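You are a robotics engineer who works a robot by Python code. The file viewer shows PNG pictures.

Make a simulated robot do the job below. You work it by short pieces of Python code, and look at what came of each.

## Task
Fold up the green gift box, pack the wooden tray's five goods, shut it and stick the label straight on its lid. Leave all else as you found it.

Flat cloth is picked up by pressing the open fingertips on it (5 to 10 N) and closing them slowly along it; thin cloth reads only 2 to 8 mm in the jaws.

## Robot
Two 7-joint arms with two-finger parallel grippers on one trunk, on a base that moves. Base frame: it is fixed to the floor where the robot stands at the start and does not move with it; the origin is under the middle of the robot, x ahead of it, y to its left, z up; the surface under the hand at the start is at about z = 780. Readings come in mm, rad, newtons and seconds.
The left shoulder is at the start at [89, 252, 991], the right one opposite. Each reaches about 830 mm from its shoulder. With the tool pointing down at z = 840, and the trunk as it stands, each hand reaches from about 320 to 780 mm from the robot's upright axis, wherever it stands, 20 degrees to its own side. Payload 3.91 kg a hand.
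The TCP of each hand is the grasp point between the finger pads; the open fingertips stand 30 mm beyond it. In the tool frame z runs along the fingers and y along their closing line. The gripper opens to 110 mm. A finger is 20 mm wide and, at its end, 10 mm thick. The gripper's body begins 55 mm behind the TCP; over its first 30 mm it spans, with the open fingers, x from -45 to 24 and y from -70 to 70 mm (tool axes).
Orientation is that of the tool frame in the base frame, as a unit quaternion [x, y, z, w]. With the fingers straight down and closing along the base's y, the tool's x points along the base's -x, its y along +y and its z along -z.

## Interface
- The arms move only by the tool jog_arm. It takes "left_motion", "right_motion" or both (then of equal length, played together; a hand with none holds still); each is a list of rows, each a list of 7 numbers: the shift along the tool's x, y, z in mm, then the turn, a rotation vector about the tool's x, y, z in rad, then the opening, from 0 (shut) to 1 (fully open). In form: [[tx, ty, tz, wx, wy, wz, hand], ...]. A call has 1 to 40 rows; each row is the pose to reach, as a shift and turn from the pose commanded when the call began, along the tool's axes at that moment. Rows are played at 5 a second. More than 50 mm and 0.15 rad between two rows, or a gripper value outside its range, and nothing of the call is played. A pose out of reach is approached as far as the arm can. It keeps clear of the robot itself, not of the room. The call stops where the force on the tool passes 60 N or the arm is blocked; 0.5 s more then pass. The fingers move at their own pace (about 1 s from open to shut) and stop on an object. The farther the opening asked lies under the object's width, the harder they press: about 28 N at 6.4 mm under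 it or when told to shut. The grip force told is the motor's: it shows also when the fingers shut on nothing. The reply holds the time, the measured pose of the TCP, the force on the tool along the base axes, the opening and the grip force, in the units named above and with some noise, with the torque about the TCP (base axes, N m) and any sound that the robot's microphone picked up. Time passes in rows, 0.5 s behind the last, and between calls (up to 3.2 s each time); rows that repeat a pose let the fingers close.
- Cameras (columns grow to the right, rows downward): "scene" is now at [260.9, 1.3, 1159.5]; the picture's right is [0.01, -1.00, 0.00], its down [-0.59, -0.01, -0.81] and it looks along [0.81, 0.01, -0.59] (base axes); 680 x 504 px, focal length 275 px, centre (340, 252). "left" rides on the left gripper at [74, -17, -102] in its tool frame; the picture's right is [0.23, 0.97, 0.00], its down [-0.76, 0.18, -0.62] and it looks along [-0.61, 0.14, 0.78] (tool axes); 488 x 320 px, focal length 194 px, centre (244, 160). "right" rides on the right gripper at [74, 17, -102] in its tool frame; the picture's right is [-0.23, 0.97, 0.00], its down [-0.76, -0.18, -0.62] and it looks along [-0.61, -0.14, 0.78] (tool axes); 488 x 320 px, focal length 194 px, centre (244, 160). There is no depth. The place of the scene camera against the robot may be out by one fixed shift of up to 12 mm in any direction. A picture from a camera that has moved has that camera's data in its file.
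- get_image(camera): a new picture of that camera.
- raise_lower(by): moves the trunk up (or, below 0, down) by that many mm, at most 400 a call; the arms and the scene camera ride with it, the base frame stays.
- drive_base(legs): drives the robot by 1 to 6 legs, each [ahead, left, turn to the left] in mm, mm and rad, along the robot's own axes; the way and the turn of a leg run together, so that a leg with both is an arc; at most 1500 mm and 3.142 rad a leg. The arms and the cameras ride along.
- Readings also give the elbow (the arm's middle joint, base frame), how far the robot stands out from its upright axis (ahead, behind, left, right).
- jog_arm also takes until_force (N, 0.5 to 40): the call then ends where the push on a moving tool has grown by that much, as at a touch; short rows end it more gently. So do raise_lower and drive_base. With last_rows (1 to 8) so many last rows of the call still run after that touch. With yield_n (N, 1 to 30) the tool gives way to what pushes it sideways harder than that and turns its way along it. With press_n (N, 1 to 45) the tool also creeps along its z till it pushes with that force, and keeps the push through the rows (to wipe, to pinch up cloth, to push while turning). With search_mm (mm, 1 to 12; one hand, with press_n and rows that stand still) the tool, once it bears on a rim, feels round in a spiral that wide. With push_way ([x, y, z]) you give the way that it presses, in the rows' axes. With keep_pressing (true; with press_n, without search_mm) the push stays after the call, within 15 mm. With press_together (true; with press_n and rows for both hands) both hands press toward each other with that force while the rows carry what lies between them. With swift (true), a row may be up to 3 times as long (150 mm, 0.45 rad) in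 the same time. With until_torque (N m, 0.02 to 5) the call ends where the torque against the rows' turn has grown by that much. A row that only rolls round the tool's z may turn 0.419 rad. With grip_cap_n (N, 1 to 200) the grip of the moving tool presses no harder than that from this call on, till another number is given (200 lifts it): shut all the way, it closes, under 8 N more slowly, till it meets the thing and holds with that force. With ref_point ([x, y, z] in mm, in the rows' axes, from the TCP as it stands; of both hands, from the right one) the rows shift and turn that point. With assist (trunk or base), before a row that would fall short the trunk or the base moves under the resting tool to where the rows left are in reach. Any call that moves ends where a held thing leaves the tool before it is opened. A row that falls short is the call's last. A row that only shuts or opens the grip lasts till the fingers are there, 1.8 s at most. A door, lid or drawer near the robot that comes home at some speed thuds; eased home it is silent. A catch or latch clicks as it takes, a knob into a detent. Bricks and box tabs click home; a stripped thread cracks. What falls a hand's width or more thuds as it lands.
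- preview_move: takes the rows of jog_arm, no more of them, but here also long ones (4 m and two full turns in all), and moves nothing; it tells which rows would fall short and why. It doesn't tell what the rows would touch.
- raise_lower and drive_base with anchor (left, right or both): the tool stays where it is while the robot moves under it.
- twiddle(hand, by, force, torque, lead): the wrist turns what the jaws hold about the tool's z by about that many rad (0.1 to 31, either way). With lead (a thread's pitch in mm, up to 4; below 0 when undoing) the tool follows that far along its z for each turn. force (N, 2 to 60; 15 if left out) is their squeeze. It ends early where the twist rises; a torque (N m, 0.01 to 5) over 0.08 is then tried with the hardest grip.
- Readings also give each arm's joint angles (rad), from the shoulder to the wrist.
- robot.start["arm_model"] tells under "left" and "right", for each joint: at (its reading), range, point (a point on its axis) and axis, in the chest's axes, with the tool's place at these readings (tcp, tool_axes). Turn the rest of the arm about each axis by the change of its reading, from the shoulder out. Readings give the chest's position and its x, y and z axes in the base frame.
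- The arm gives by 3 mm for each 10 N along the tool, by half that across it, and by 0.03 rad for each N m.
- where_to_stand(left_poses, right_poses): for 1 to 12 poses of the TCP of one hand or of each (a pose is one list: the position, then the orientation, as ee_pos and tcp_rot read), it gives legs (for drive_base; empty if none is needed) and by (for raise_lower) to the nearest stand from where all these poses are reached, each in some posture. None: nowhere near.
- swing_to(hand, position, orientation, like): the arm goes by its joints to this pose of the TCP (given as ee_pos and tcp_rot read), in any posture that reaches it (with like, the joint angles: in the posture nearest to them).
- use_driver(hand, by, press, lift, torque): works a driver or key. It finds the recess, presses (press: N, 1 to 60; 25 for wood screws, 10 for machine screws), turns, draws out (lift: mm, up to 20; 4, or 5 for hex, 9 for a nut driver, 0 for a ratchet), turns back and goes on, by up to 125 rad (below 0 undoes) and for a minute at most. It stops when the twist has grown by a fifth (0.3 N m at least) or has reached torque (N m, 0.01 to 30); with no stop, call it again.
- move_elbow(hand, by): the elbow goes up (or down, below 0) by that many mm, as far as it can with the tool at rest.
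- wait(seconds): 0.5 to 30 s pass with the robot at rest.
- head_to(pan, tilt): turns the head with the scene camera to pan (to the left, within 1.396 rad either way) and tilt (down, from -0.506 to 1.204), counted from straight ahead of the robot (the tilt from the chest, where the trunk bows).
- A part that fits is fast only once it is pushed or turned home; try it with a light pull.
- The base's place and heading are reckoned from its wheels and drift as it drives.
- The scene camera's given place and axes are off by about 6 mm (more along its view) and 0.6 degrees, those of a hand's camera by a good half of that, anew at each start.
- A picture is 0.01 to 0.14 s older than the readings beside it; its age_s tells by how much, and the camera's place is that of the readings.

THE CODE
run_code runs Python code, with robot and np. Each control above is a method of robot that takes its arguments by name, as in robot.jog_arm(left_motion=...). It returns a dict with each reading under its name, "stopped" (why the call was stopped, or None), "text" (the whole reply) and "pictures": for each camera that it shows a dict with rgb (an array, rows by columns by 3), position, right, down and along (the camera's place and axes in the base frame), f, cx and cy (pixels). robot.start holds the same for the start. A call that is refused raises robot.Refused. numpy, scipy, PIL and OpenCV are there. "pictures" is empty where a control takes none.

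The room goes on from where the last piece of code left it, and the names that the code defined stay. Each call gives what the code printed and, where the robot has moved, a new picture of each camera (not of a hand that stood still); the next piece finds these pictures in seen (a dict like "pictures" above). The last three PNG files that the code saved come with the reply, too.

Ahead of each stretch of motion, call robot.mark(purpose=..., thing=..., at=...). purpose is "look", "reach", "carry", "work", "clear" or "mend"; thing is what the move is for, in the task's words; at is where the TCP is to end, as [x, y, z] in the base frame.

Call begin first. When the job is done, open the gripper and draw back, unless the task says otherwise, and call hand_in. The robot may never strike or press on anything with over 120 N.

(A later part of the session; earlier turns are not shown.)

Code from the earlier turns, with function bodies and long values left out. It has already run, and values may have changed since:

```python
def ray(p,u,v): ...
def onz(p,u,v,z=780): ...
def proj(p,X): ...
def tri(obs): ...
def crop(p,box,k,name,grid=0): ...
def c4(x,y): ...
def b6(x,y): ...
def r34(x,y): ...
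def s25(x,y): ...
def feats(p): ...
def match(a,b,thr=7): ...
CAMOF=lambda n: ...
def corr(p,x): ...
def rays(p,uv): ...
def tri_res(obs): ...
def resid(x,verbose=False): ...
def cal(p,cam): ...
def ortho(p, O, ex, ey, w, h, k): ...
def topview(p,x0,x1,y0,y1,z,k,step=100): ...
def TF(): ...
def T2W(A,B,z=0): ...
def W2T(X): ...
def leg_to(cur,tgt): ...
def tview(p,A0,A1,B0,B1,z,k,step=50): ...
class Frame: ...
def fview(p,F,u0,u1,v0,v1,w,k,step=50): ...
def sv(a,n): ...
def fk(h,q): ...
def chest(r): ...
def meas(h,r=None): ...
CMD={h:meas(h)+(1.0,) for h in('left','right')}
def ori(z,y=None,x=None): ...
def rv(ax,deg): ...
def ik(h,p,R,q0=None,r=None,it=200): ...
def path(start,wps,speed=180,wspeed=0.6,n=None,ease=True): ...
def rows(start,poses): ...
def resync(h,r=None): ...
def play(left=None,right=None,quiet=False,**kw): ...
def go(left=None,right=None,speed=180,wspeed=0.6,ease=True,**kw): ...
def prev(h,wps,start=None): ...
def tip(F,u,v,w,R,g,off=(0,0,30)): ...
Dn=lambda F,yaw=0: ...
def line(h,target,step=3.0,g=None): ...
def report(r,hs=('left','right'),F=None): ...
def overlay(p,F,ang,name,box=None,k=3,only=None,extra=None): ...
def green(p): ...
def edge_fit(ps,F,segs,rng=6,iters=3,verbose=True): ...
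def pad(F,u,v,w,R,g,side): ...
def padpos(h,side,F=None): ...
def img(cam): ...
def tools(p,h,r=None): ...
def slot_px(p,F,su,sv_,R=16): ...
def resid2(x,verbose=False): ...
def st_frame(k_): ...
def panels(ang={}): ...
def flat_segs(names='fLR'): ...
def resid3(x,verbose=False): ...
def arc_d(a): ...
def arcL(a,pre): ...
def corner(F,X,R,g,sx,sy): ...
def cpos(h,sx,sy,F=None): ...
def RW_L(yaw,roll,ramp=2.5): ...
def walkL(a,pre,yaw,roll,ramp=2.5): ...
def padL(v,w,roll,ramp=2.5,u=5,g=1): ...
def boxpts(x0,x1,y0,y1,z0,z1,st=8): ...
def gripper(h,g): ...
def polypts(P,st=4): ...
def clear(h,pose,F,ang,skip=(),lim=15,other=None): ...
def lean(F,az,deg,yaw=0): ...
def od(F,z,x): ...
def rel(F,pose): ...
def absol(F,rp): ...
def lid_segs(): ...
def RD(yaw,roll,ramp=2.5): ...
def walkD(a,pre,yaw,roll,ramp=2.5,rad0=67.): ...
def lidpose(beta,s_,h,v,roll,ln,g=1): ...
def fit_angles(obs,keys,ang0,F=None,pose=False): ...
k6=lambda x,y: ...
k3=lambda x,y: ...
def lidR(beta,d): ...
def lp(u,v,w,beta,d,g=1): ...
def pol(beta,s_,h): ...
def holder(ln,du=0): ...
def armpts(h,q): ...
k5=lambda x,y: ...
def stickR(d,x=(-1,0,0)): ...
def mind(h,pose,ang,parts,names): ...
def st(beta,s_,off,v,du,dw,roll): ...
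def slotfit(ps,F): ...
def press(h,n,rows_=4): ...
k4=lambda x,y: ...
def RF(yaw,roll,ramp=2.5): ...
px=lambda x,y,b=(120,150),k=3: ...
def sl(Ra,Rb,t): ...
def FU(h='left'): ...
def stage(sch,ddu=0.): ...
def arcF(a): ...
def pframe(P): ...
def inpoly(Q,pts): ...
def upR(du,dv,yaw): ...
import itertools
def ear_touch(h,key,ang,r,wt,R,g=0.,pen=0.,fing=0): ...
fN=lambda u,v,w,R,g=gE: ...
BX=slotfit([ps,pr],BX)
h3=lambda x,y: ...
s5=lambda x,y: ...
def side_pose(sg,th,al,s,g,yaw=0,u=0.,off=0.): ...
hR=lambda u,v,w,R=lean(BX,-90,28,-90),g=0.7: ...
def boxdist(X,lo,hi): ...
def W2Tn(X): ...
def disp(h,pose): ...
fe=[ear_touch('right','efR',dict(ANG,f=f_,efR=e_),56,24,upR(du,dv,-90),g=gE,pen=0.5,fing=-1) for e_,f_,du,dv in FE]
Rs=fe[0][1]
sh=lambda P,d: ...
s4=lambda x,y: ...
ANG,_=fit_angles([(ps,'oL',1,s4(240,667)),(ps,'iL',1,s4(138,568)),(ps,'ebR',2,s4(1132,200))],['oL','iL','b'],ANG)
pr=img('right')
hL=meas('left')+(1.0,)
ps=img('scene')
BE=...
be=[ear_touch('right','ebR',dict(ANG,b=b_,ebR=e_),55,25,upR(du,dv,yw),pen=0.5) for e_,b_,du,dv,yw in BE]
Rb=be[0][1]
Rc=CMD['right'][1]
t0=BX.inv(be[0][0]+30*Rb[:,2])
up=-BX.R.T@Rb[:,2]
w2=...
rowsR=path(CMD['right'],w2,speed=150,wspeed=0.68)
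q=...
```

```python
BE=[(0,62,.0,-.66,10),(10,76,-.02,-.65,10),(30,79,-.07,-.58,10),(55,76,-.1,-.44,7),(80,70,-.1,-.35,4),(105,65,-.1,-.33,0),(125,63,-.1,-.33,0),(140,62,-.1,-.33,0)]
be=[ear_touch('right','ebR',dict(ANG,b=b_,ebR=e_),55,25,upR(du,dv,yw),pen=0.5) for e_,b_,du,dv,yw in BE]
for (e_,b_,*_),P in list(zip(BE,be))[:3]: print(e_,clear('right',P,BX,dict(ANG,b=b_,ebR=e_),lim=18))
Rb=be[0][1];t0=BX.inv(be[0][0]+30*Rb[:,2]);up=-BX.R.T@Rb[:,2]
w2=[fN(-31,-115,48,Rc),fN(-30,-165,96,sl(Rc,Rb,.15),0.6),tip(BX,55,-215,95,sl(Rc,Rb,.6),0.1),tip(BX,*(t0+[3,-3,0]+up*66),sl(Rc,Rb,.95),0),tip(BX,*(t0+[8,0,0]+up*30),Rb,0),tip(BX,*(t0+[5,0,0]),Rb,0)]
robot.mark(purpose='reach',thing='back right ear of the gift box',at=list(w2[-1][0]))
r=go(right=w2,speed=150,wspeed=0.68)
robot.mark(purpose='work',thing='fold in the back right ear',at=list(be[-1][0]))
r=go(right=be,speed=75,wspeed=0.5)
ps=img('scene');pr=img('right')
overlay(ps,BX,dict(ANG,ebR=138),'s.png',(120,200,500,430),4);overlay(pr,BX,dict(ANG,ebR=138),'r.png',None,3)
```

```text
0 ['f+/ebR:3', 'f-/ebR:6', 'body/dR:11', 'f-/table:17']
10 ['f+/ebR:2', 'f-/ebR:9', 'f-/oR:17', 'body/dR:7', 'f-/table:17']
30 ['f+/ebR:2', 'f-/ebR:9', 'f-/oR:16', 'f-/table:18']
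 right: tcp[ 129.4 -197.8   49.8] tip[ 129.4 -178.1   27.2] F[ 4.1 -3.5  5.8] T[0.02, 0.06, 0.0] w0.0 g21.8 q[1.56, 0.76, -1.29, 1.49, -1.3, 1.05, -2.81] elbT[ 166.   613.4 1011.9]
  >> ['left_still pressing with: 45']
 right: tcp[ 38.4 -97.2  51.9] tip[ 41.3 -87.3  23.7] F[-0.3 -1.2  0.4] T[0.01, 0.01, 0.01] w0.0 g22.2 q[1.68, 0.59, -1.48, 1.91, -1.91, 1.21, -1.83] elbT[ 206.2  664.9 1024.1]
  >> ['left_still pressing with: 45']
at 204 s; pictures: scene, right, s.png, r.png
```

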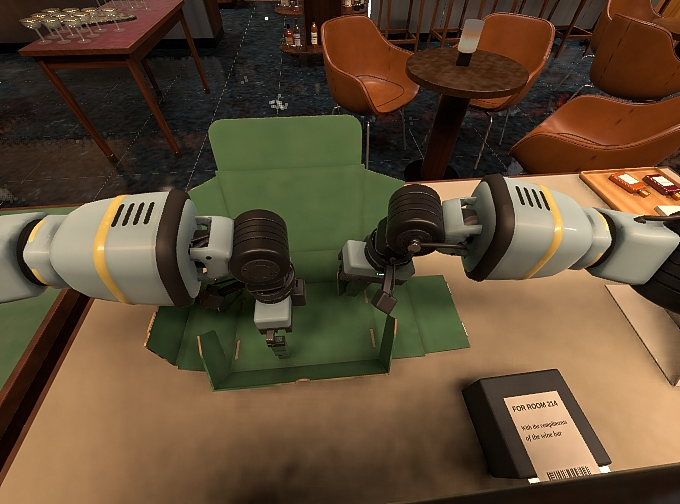

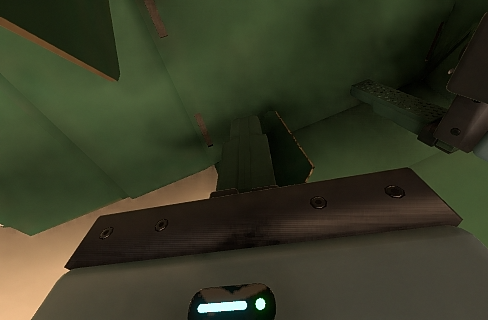

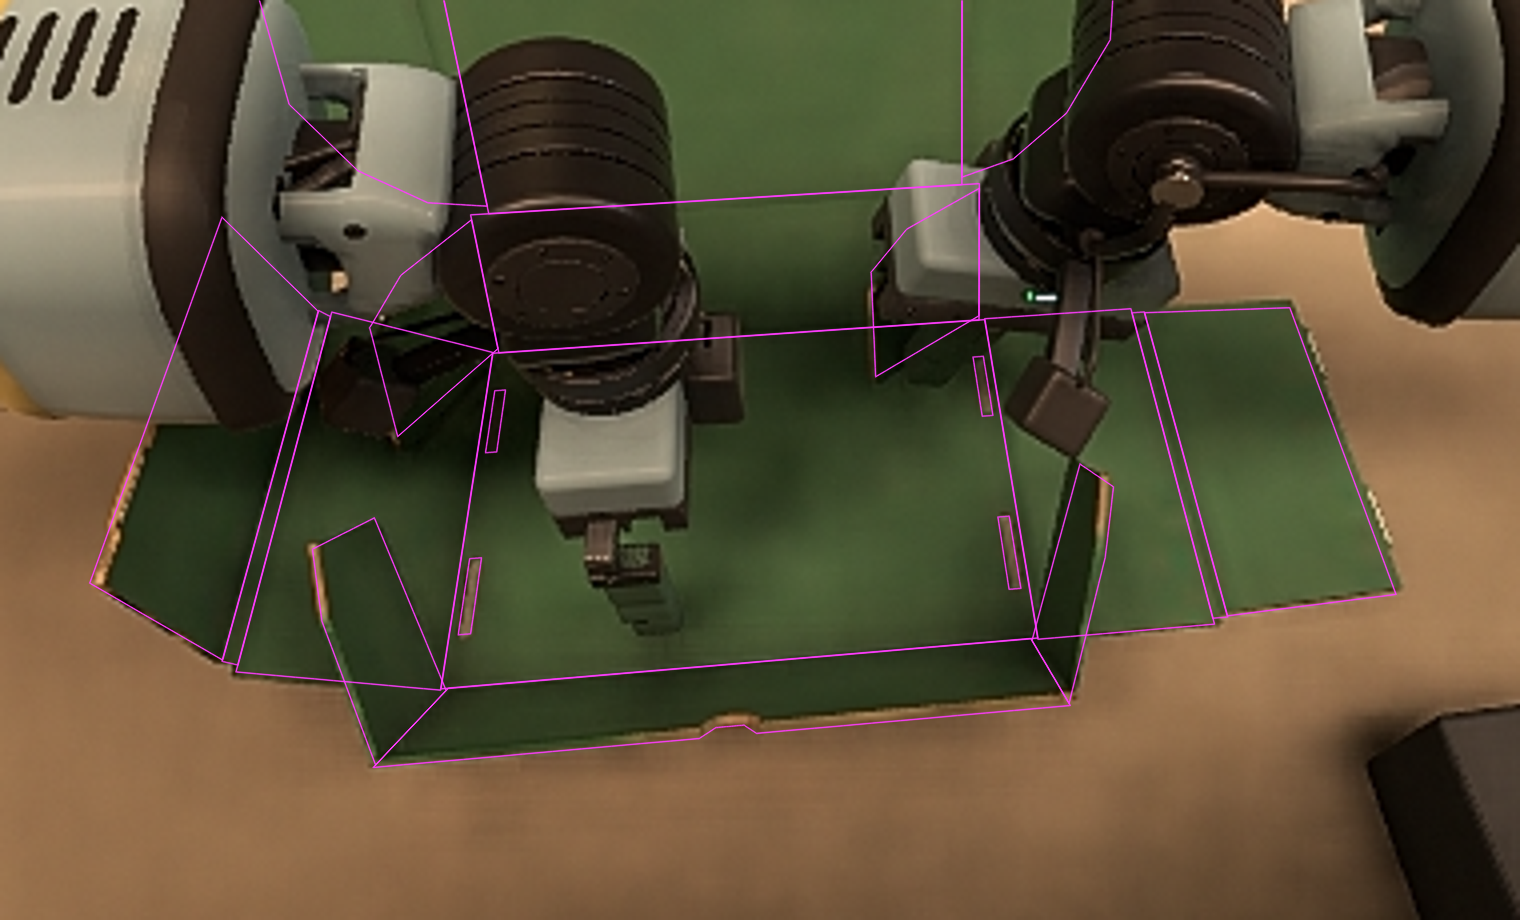

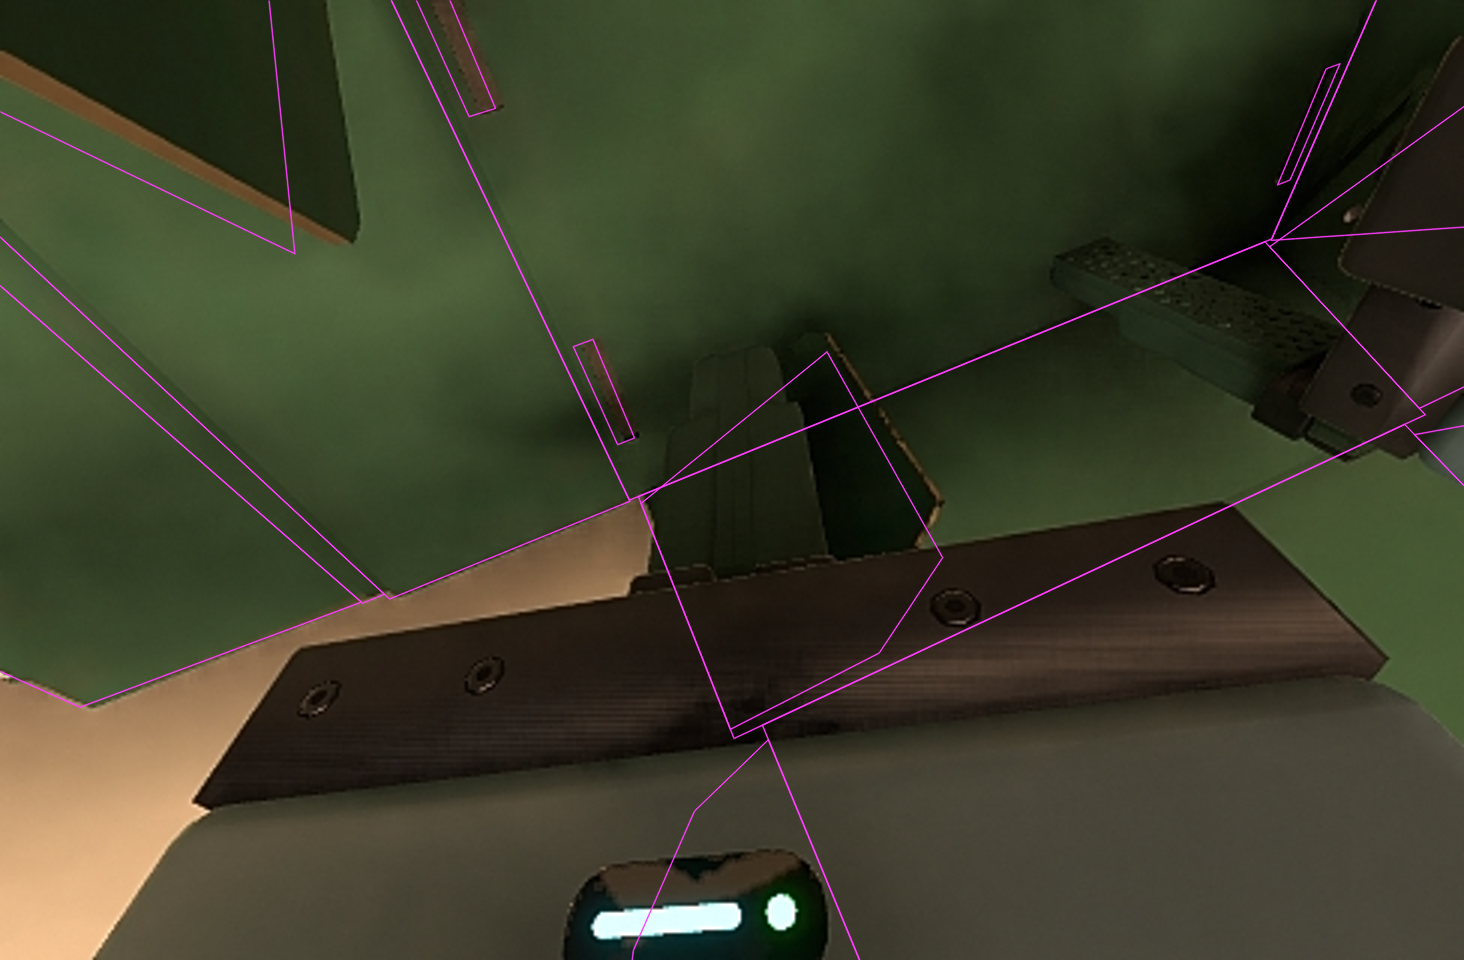

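```python
ANG.update(ebR=72,efR=73,b=72,f=58)
def RE(yaw,roll,ramp=2.5): return rv(BX.d(0,0,1),yaw)@rv(BX.d(0,1,0),-roll)@rv(BX.d(1,0,0),ramp)@Dn(BX,0)
R0=RE(5,0);Rc=CMD['right'][1];uE=9
wR=[tip(BX,27,-118,48,Rc,0),tip(BX,16,-168,92,sl(Rc,R0,.25),0.15),tip(BX,6,-218,70,sl(Rc,R0,.8),0.75),corner(BX,(uE,-292,28),R0,1.0,-1,-1),corner(BX,(uE,-292,8),R0,1.0,-1,-1)]
rowsR=path(CMD['right'],wR,speed=130)
for i,r_ in enumerate(rowsR): print(i,BX.inv(r_[0]+30*r_[1][:,2]),round(r_[2],2),clear('right',r_,BX,ANG,lim=16),disp('right',r_))
prev('right',rowsR+[corner(BX,(uE,-262,50),RE(-3,24),1.0,-1,-1)])
print(clear('right',corner(BX,(uE,-262,50),RE(-3,24),1.0,-1,-1),BX,ANG,lim=25),disp('right',corner(BX,(uE,-262,50),RE(-3,24),1.0,-1,-1)))
```

```text
0 [ 35.3 -98.9  33.2] 0.0 ['f-/ebR:9'] 135
1 [  28.6 -113.6   44.4] 0.0 ['f+/ebR:15', 'f-/ebR:2'] 127
2 [  23.4 -130.8   61. ] 0.04 ['f+/ebR:9', 'f-/ebR:1'] 126
3 [  19.5 -149.7   82.8] 0.1 ['f+/ebR:6', 'f-/ebR:10'] 135
4 [  15.3 -171.6   91.7] 0.2 [] 137
5 [  10.3 -200.8   81.4] 0.52 [] 128
6 [   4.3 -221.8   65.9] 0.79 [] 115
7 [  -2.9 -234.4   45.4] 0.91 [] 95
8 [  -5.3 -238.1   26.1] 1.0 [] 78
9 [  -5.3 -238.1   10.4] 1.0 ['f+/oR:11', 'f-/iR:10', 'f+/table:13', 'f-/table:8'] 64
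right every row is in reach
['f+/efR:15', 'f+/ebR:7'] 56
at 204 s; pictures: scene
```

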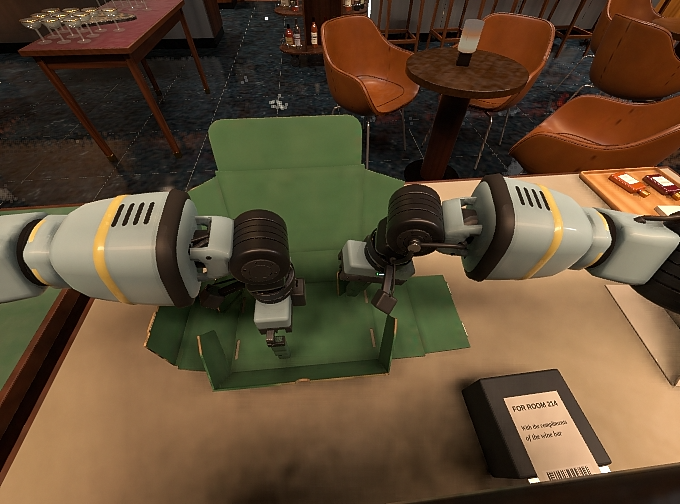

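```python
robot.mark(purpose='reach',thing='right inner wall of the gift box',at=list(corner(BX,(uE,-291,0),R0,1.0,-1,-1)[0]))
r=play(right=rowsR)
r=play(right=line('right',corner(BX,(uE,-291,-5),R0,1.0,-1,-1),2.0),until_force=2.5)
c=cpos('right',-1,-1);print(c,cpos('right',1,-1),cpos('right',1,1))
pr=img('right');p,R=meas('right')
overlay(pr,BX,ANG,'r.png',(60,60,300,240),6,extra=[p+R@np.array([sx*9.5,-54.5,30.]) for sx in(-1,1)])
```

```text
!! off right 2.9 0.008
 right: tcp[  -3.8 -240.9   38.2] tip[  -4.  -239.4    8.2] F[-0.4  0.9 -0.3] T[0.0, 0.0, -0.02] w110.0 g0.1 q[1.71, 0.87, -1.55, 2.07, -1.86, 1.42, -2.01] elbT[ 154.7  588.4 1047.6]
  >> ['left_still pressing with: 45']
 right: tcp[  -5.1 -238.3   32.1] tip[  -5.2 -237.1    2.1] F[-0.3  0.3  0.2] T[0.02, -0.01, 0.0] w110.0 g0.0 q[1.7, 0.86, -1.56, 2.06, -1.87, 1.42, -2.0] elbT[ 157.3  591.5 1043.8]
  >> ['left_still pressing with: 45', "stopped in row 6 (right hand): the force on the tool changed by as much as was asked; the commanded pose now lies on the row's line, as far along as the tool got"]
[   9.5 -290.9   -0.1] [  -9.4 -292.7   -0.1] [ -19.8 -183.3    4.3]
at 208 s; pictures: scene, right, r.png
```

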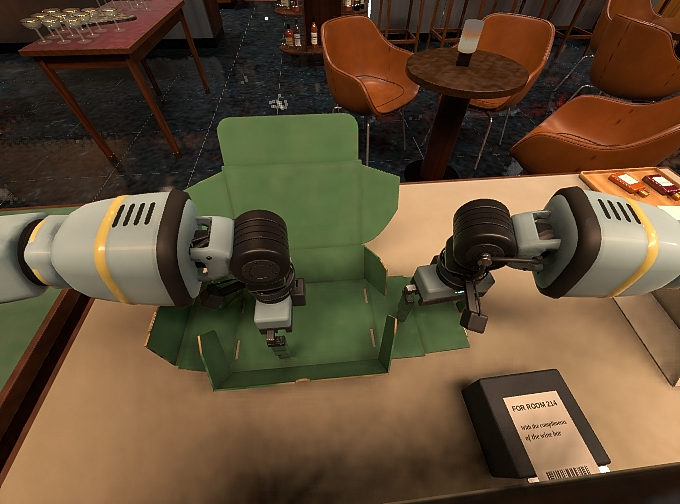

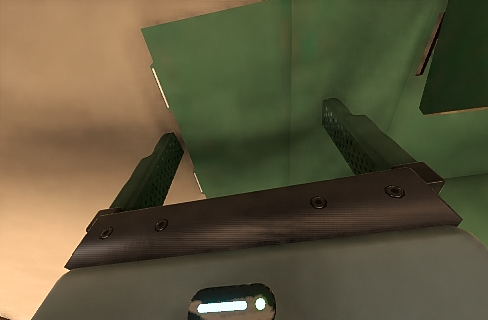

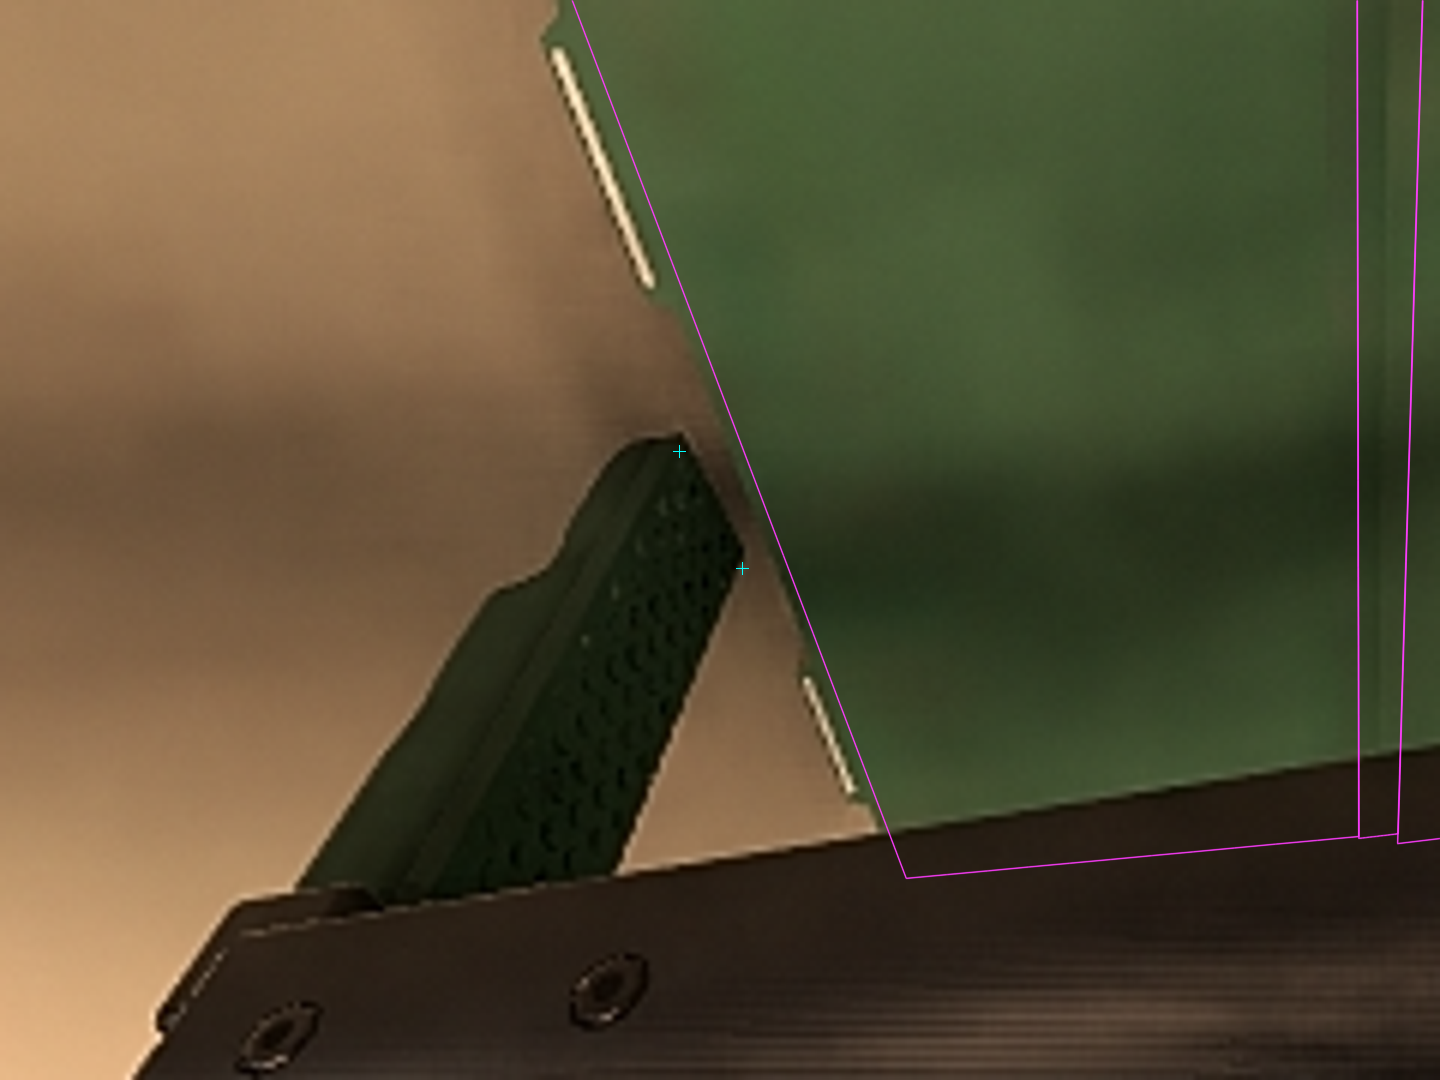

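```python
E1=dict(w=c[2]-2.0,pre=5.0,ve=-286.3)
def arcE(a,pre=None):
    pre=E1['pre'] if pre is None else pre;a=np.radians(a);L=77.
    return (uE,E1['ve']+L-(L-pre)*np.cos(a),E1['w']+1.2*min(1,a/0.2)+(L-pre)*np.sin(a))
robot.mark(purpose='work',thing='fold up the right inner wall',at=list(corner(BX,arcE(44),R0,1.0,-1,-1)[0]))
r=play(right=line('right',corner(BX,arcE(0),R0,1.0,-1,-1),3.2))
print(cpos('right',-1,-1));N=-FU('right')[1]
if 8<N<20:
    E1['pre']*=np.clip(13/N,0.75,1.3)
    r=play(right=[corner(BX,arcE(a),R0,1.0,-1,-1) for a in(2,5,9,13,17,21,25,29,33)])
    print(cpos('right',-1,-1),arcE(33))
pr=img('right');p,R=meas('right')
overlay(pr,BX,dict(ANG,iR=32,sR=16),'r.png',(60,0,400,240),4.5,extra=[p+R@np.array([sx*9.5,-54.5,30.]) for sx in(-1,1)])
```

```text
right: tcp[  -4.6 -233.6   31.2] tip[  -4.7 -232.7    1.2] F[-0.5 -9.3  6. ] T[-0.63, -0.03, -0.08] w110.0 g0.1 q[1.7, 0.84, -1.56, 2.06, -1.88, 1.44, -1.97] elbT[ 160.5  594.8 1044.4]
  >> ['left_still pressing with: 45']
[   9.1 -286.8   -0.3]
 right: tcp[  -4.1 -219.9   71.6] tip[  -4.  -219.3   41.6] F[  0.7 -12.9   4.9] T[-0.62, -0.07, -0.13] w110.0 g0.0 q[1.76, 0.82, -1.51, 2.1, -1.82, 1.52, -1.92] elbT[ 173.   603.  1059.1]
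  >> ['left_still pressing with: 45']
[   9.3 -273.5   40.5] (9, np.float64(-268.4262750401524), np.float64(37.51975688872142))
at 211 s; pictures: scene, right, r.png
```

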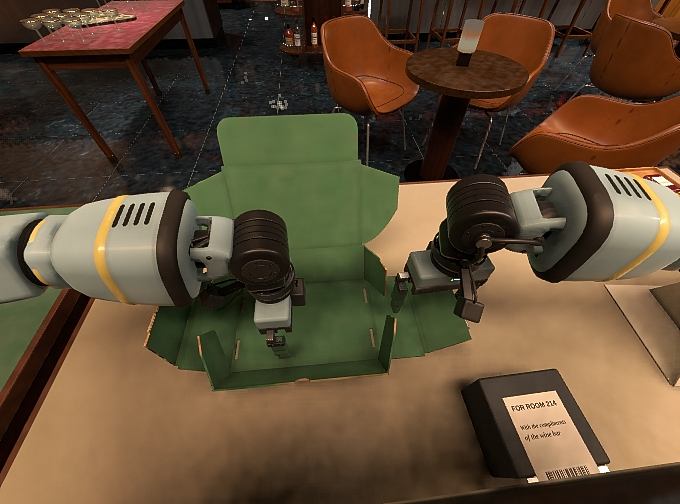

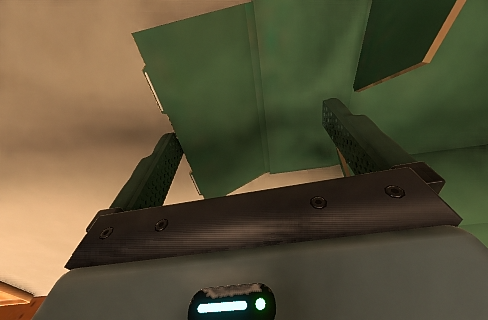

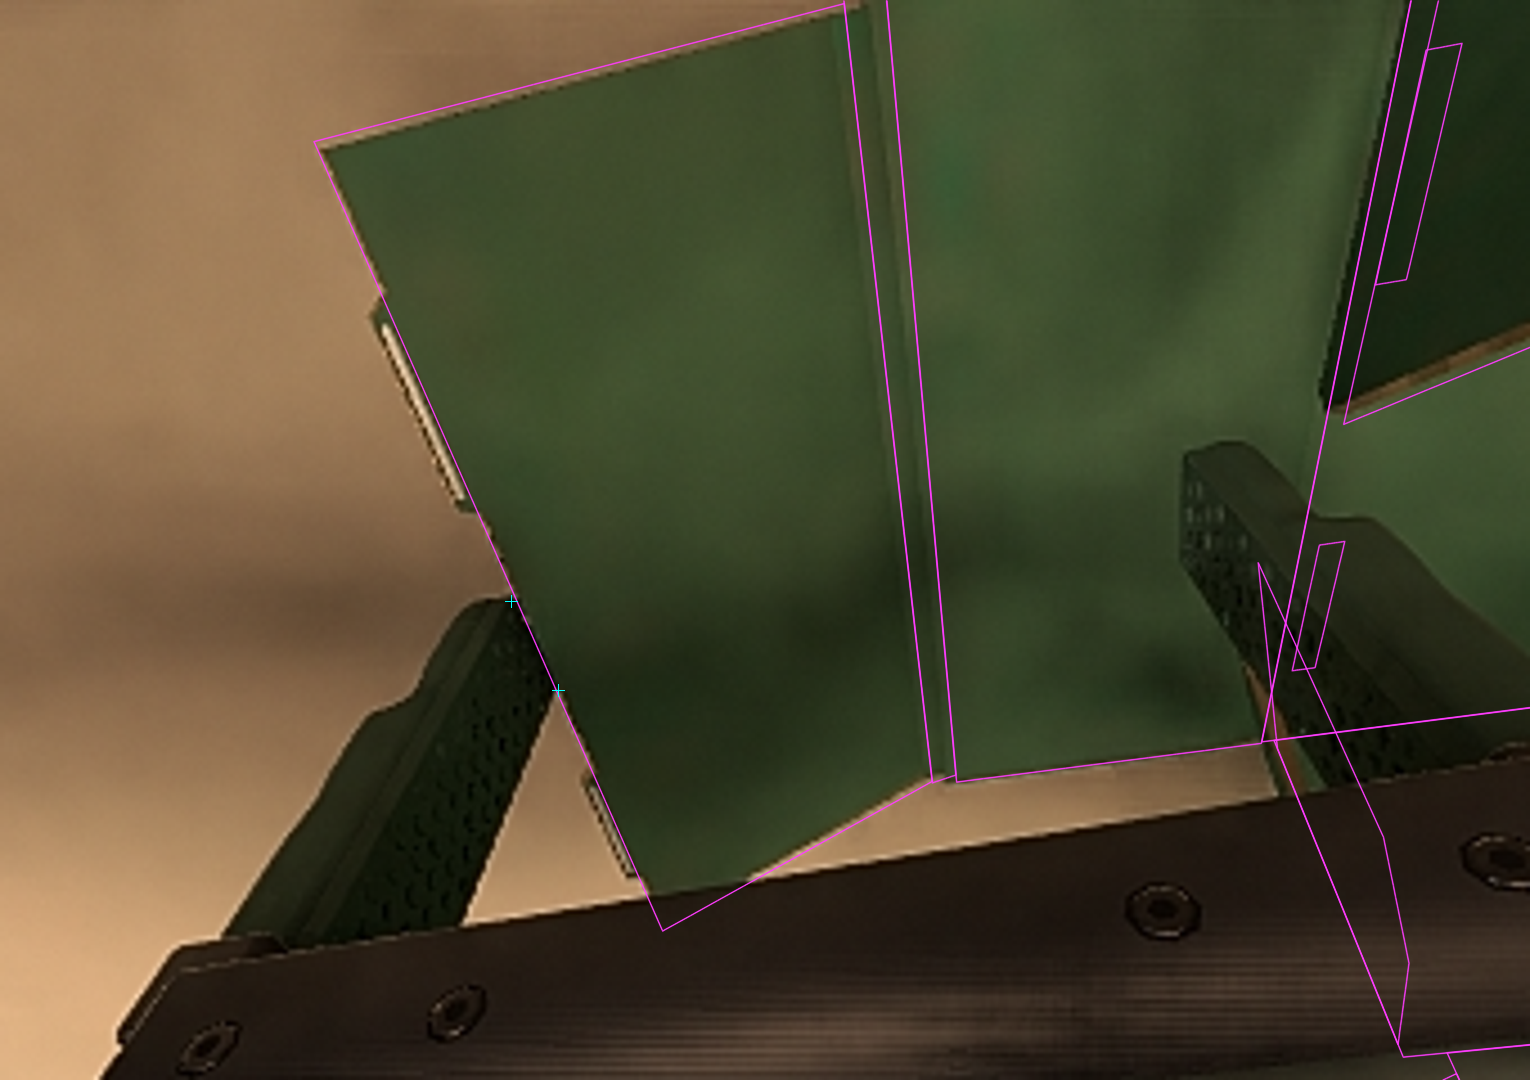

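```python
sch=[(35,3,5),(37,8,5),(39,13,4),(41,18,2),(42.5,22,0),(44,24,-3)]
r=play(right=[corner(BX,arcE(a,5.5),RE(y,ro),1.0,-1,-1) for a,ro,y in sch])
print(cpos('right',-1,-1),cpos('right',1,-1))
if FU('right')[1]<-3:
    wps=[corner(BX,(uE,-248,54),RE(-3,23),0.8,-1,-1),corner(BX,(uE,-227,54),RE(-1,14,1.5),0.45,-1,-1),corner(BX,(uE,-209,47),RE(0,0,0),0.1,-1,-1)]
    r=go(right=wps,speed=45,wspeed=0.45)
pr=img('right');ps=img('scene');A2=dict(ANG,iR=88)
overlay(pr,BX,A2,'r.png',None,3);overlay(ps,BX,A2,'s.png',(300,200,520,400),6)
```

```text
right: tcp[  -8.3 -209.1   76.8] tip[   4.2 -209.2   49.5] F[ 0.7 -9.9  6.7] T[-0.54, 0.04, 0.08] w110.0 g0.0 q[1.7, 0.83, -1.56, 2.36, -2.34, 1.55, -1.55] elbT[ 166.3  598.4 1041.8]
  >> ['left_still pressing with: 45']
[  10.4 -264.6   52.5] [  -6.8 -263.7   44.6]
 right: tcp[  -1.5 -203.8   78.2] tip[  -1.5 -203.9   48.2] F[ 0.1 -2.7  1.9] T[-0.1, 0.02, -0.01] w11.5 g1.8 q[1.77, 0.75, -1.5, 2.07, -1.81, 1.57, -1.81] elbT[ 184.5  618.  1057.7]
  >> ['left_still pressing with: 45']
at 214 s; pictures: scene, right, r.png, s.png
```

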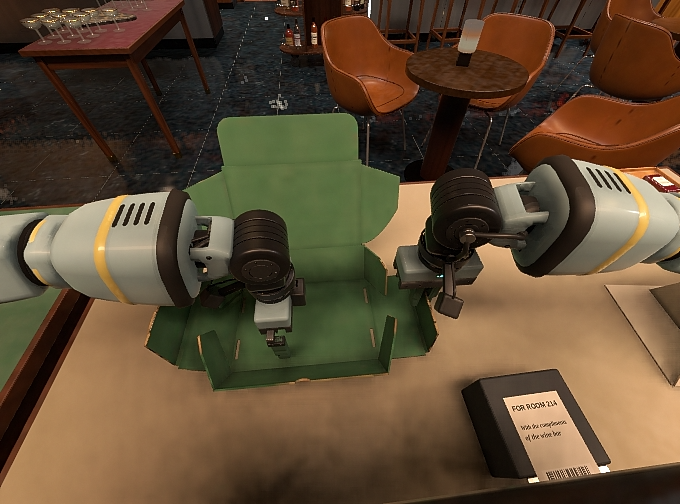

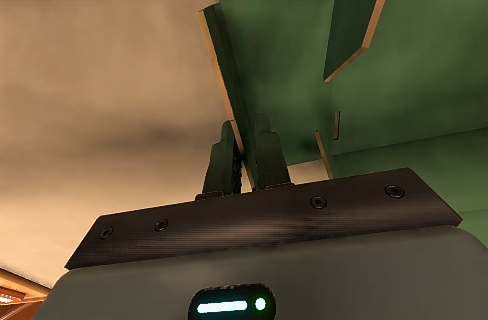

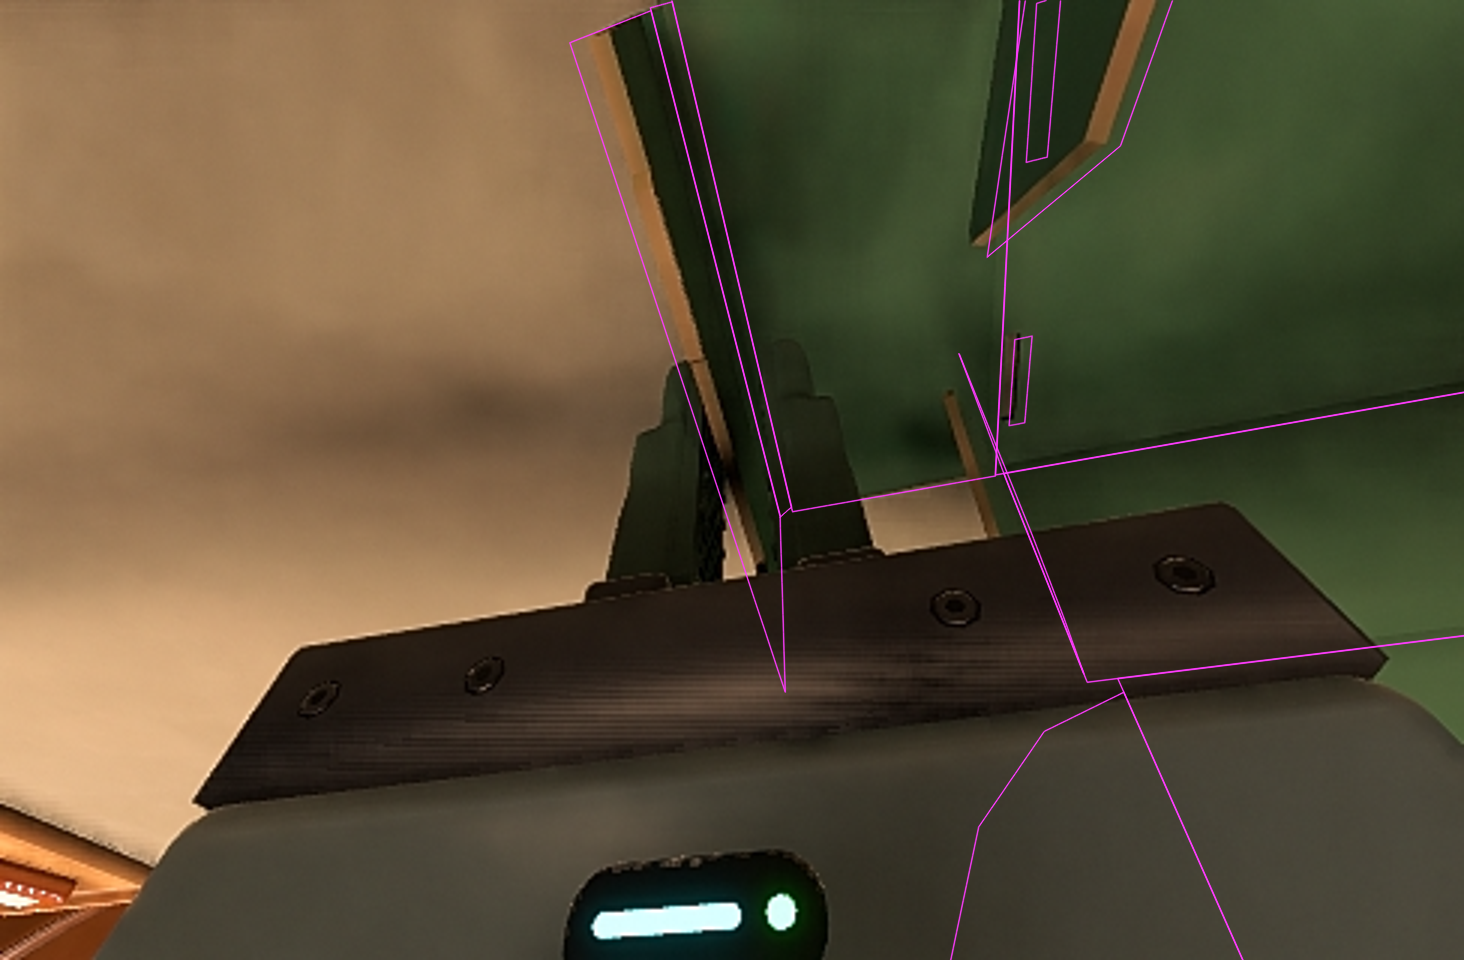

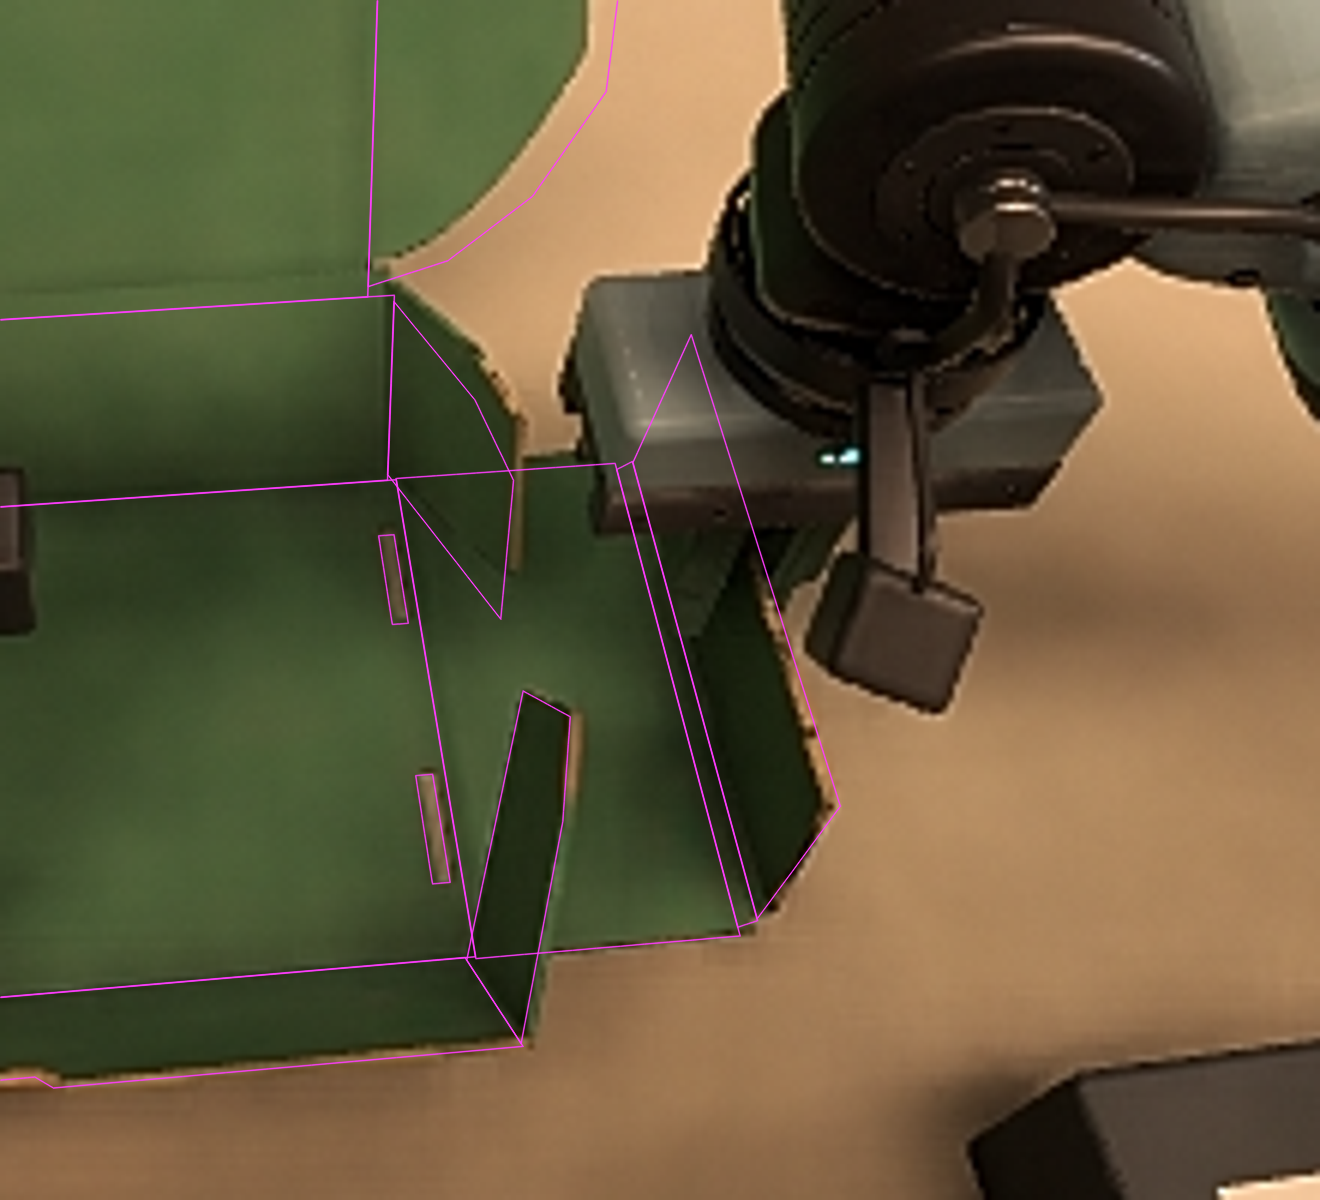

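```python
ANG.update(b=62,f=57,ebR=70,efR=71)
hL=meas('left')+(1.0,)
sch=[(10,91),(25,92),(45,93),(65,95),(80,97),(93,99)]
wps=[side_pose(-1,th,al,72+3*th/93,0.0) for th,al in sch]
print(clear('right',wps[-1],BX,dict(ANG,oR=93,iR=6),lim=18,other=hL));prev('right',wps)
robot.mark(purpose='work',thing='fold up the right side wall',at=list(wps[-1][0]))
r=play(right=[side_pose(-1,0,90,71.5,0.0,off=1.0)],grip_cap_n=15)
r=go(right=wps,speed=75,wspeed=0.45)
pr=img('right');ps=img('scene');A2=dict(ANG,oR=92,iR=7,efR=95,ebR=95)
overlay(pr,BX,A2,'r.png',None,3);overlay(ps,BX,A2,'s.png',(120,200,500,430),4)
```

```text
['f+/iR:0', 'f-/iR:0', 'hand:9']
right every row is in reach
 right: tcp[   0.5 -208.3   77.4] tip[   0.4 -208.9   47.4] F[-1.  -8.8  1.2] T[-0.54, 0.02, 0.09] w2.4 g26.3 q[1.77, 0.75, -1.5, 2.07, -1.8, 1.58, -1.81] elbT[ 184.5  619.1 1054.6]
  >> ['left_still pressing with: 45']
 right: tcp[   0.1 -108.8  154.9] tip[  -0.  -113.8  125.3] F[ -1.1  -2.  -13.1] T[-0.11, -0.05, 0.15] w2.6 g14.5 q[2.02, 0.38, -1.56, 1.9, -1.6, 1.75, -1.6] elbT[ 250.4  730.3 1121.1]
  >> ['left_still pressing with: 45']
at 218 s; pictures: scene, right, r.png, s.png
```

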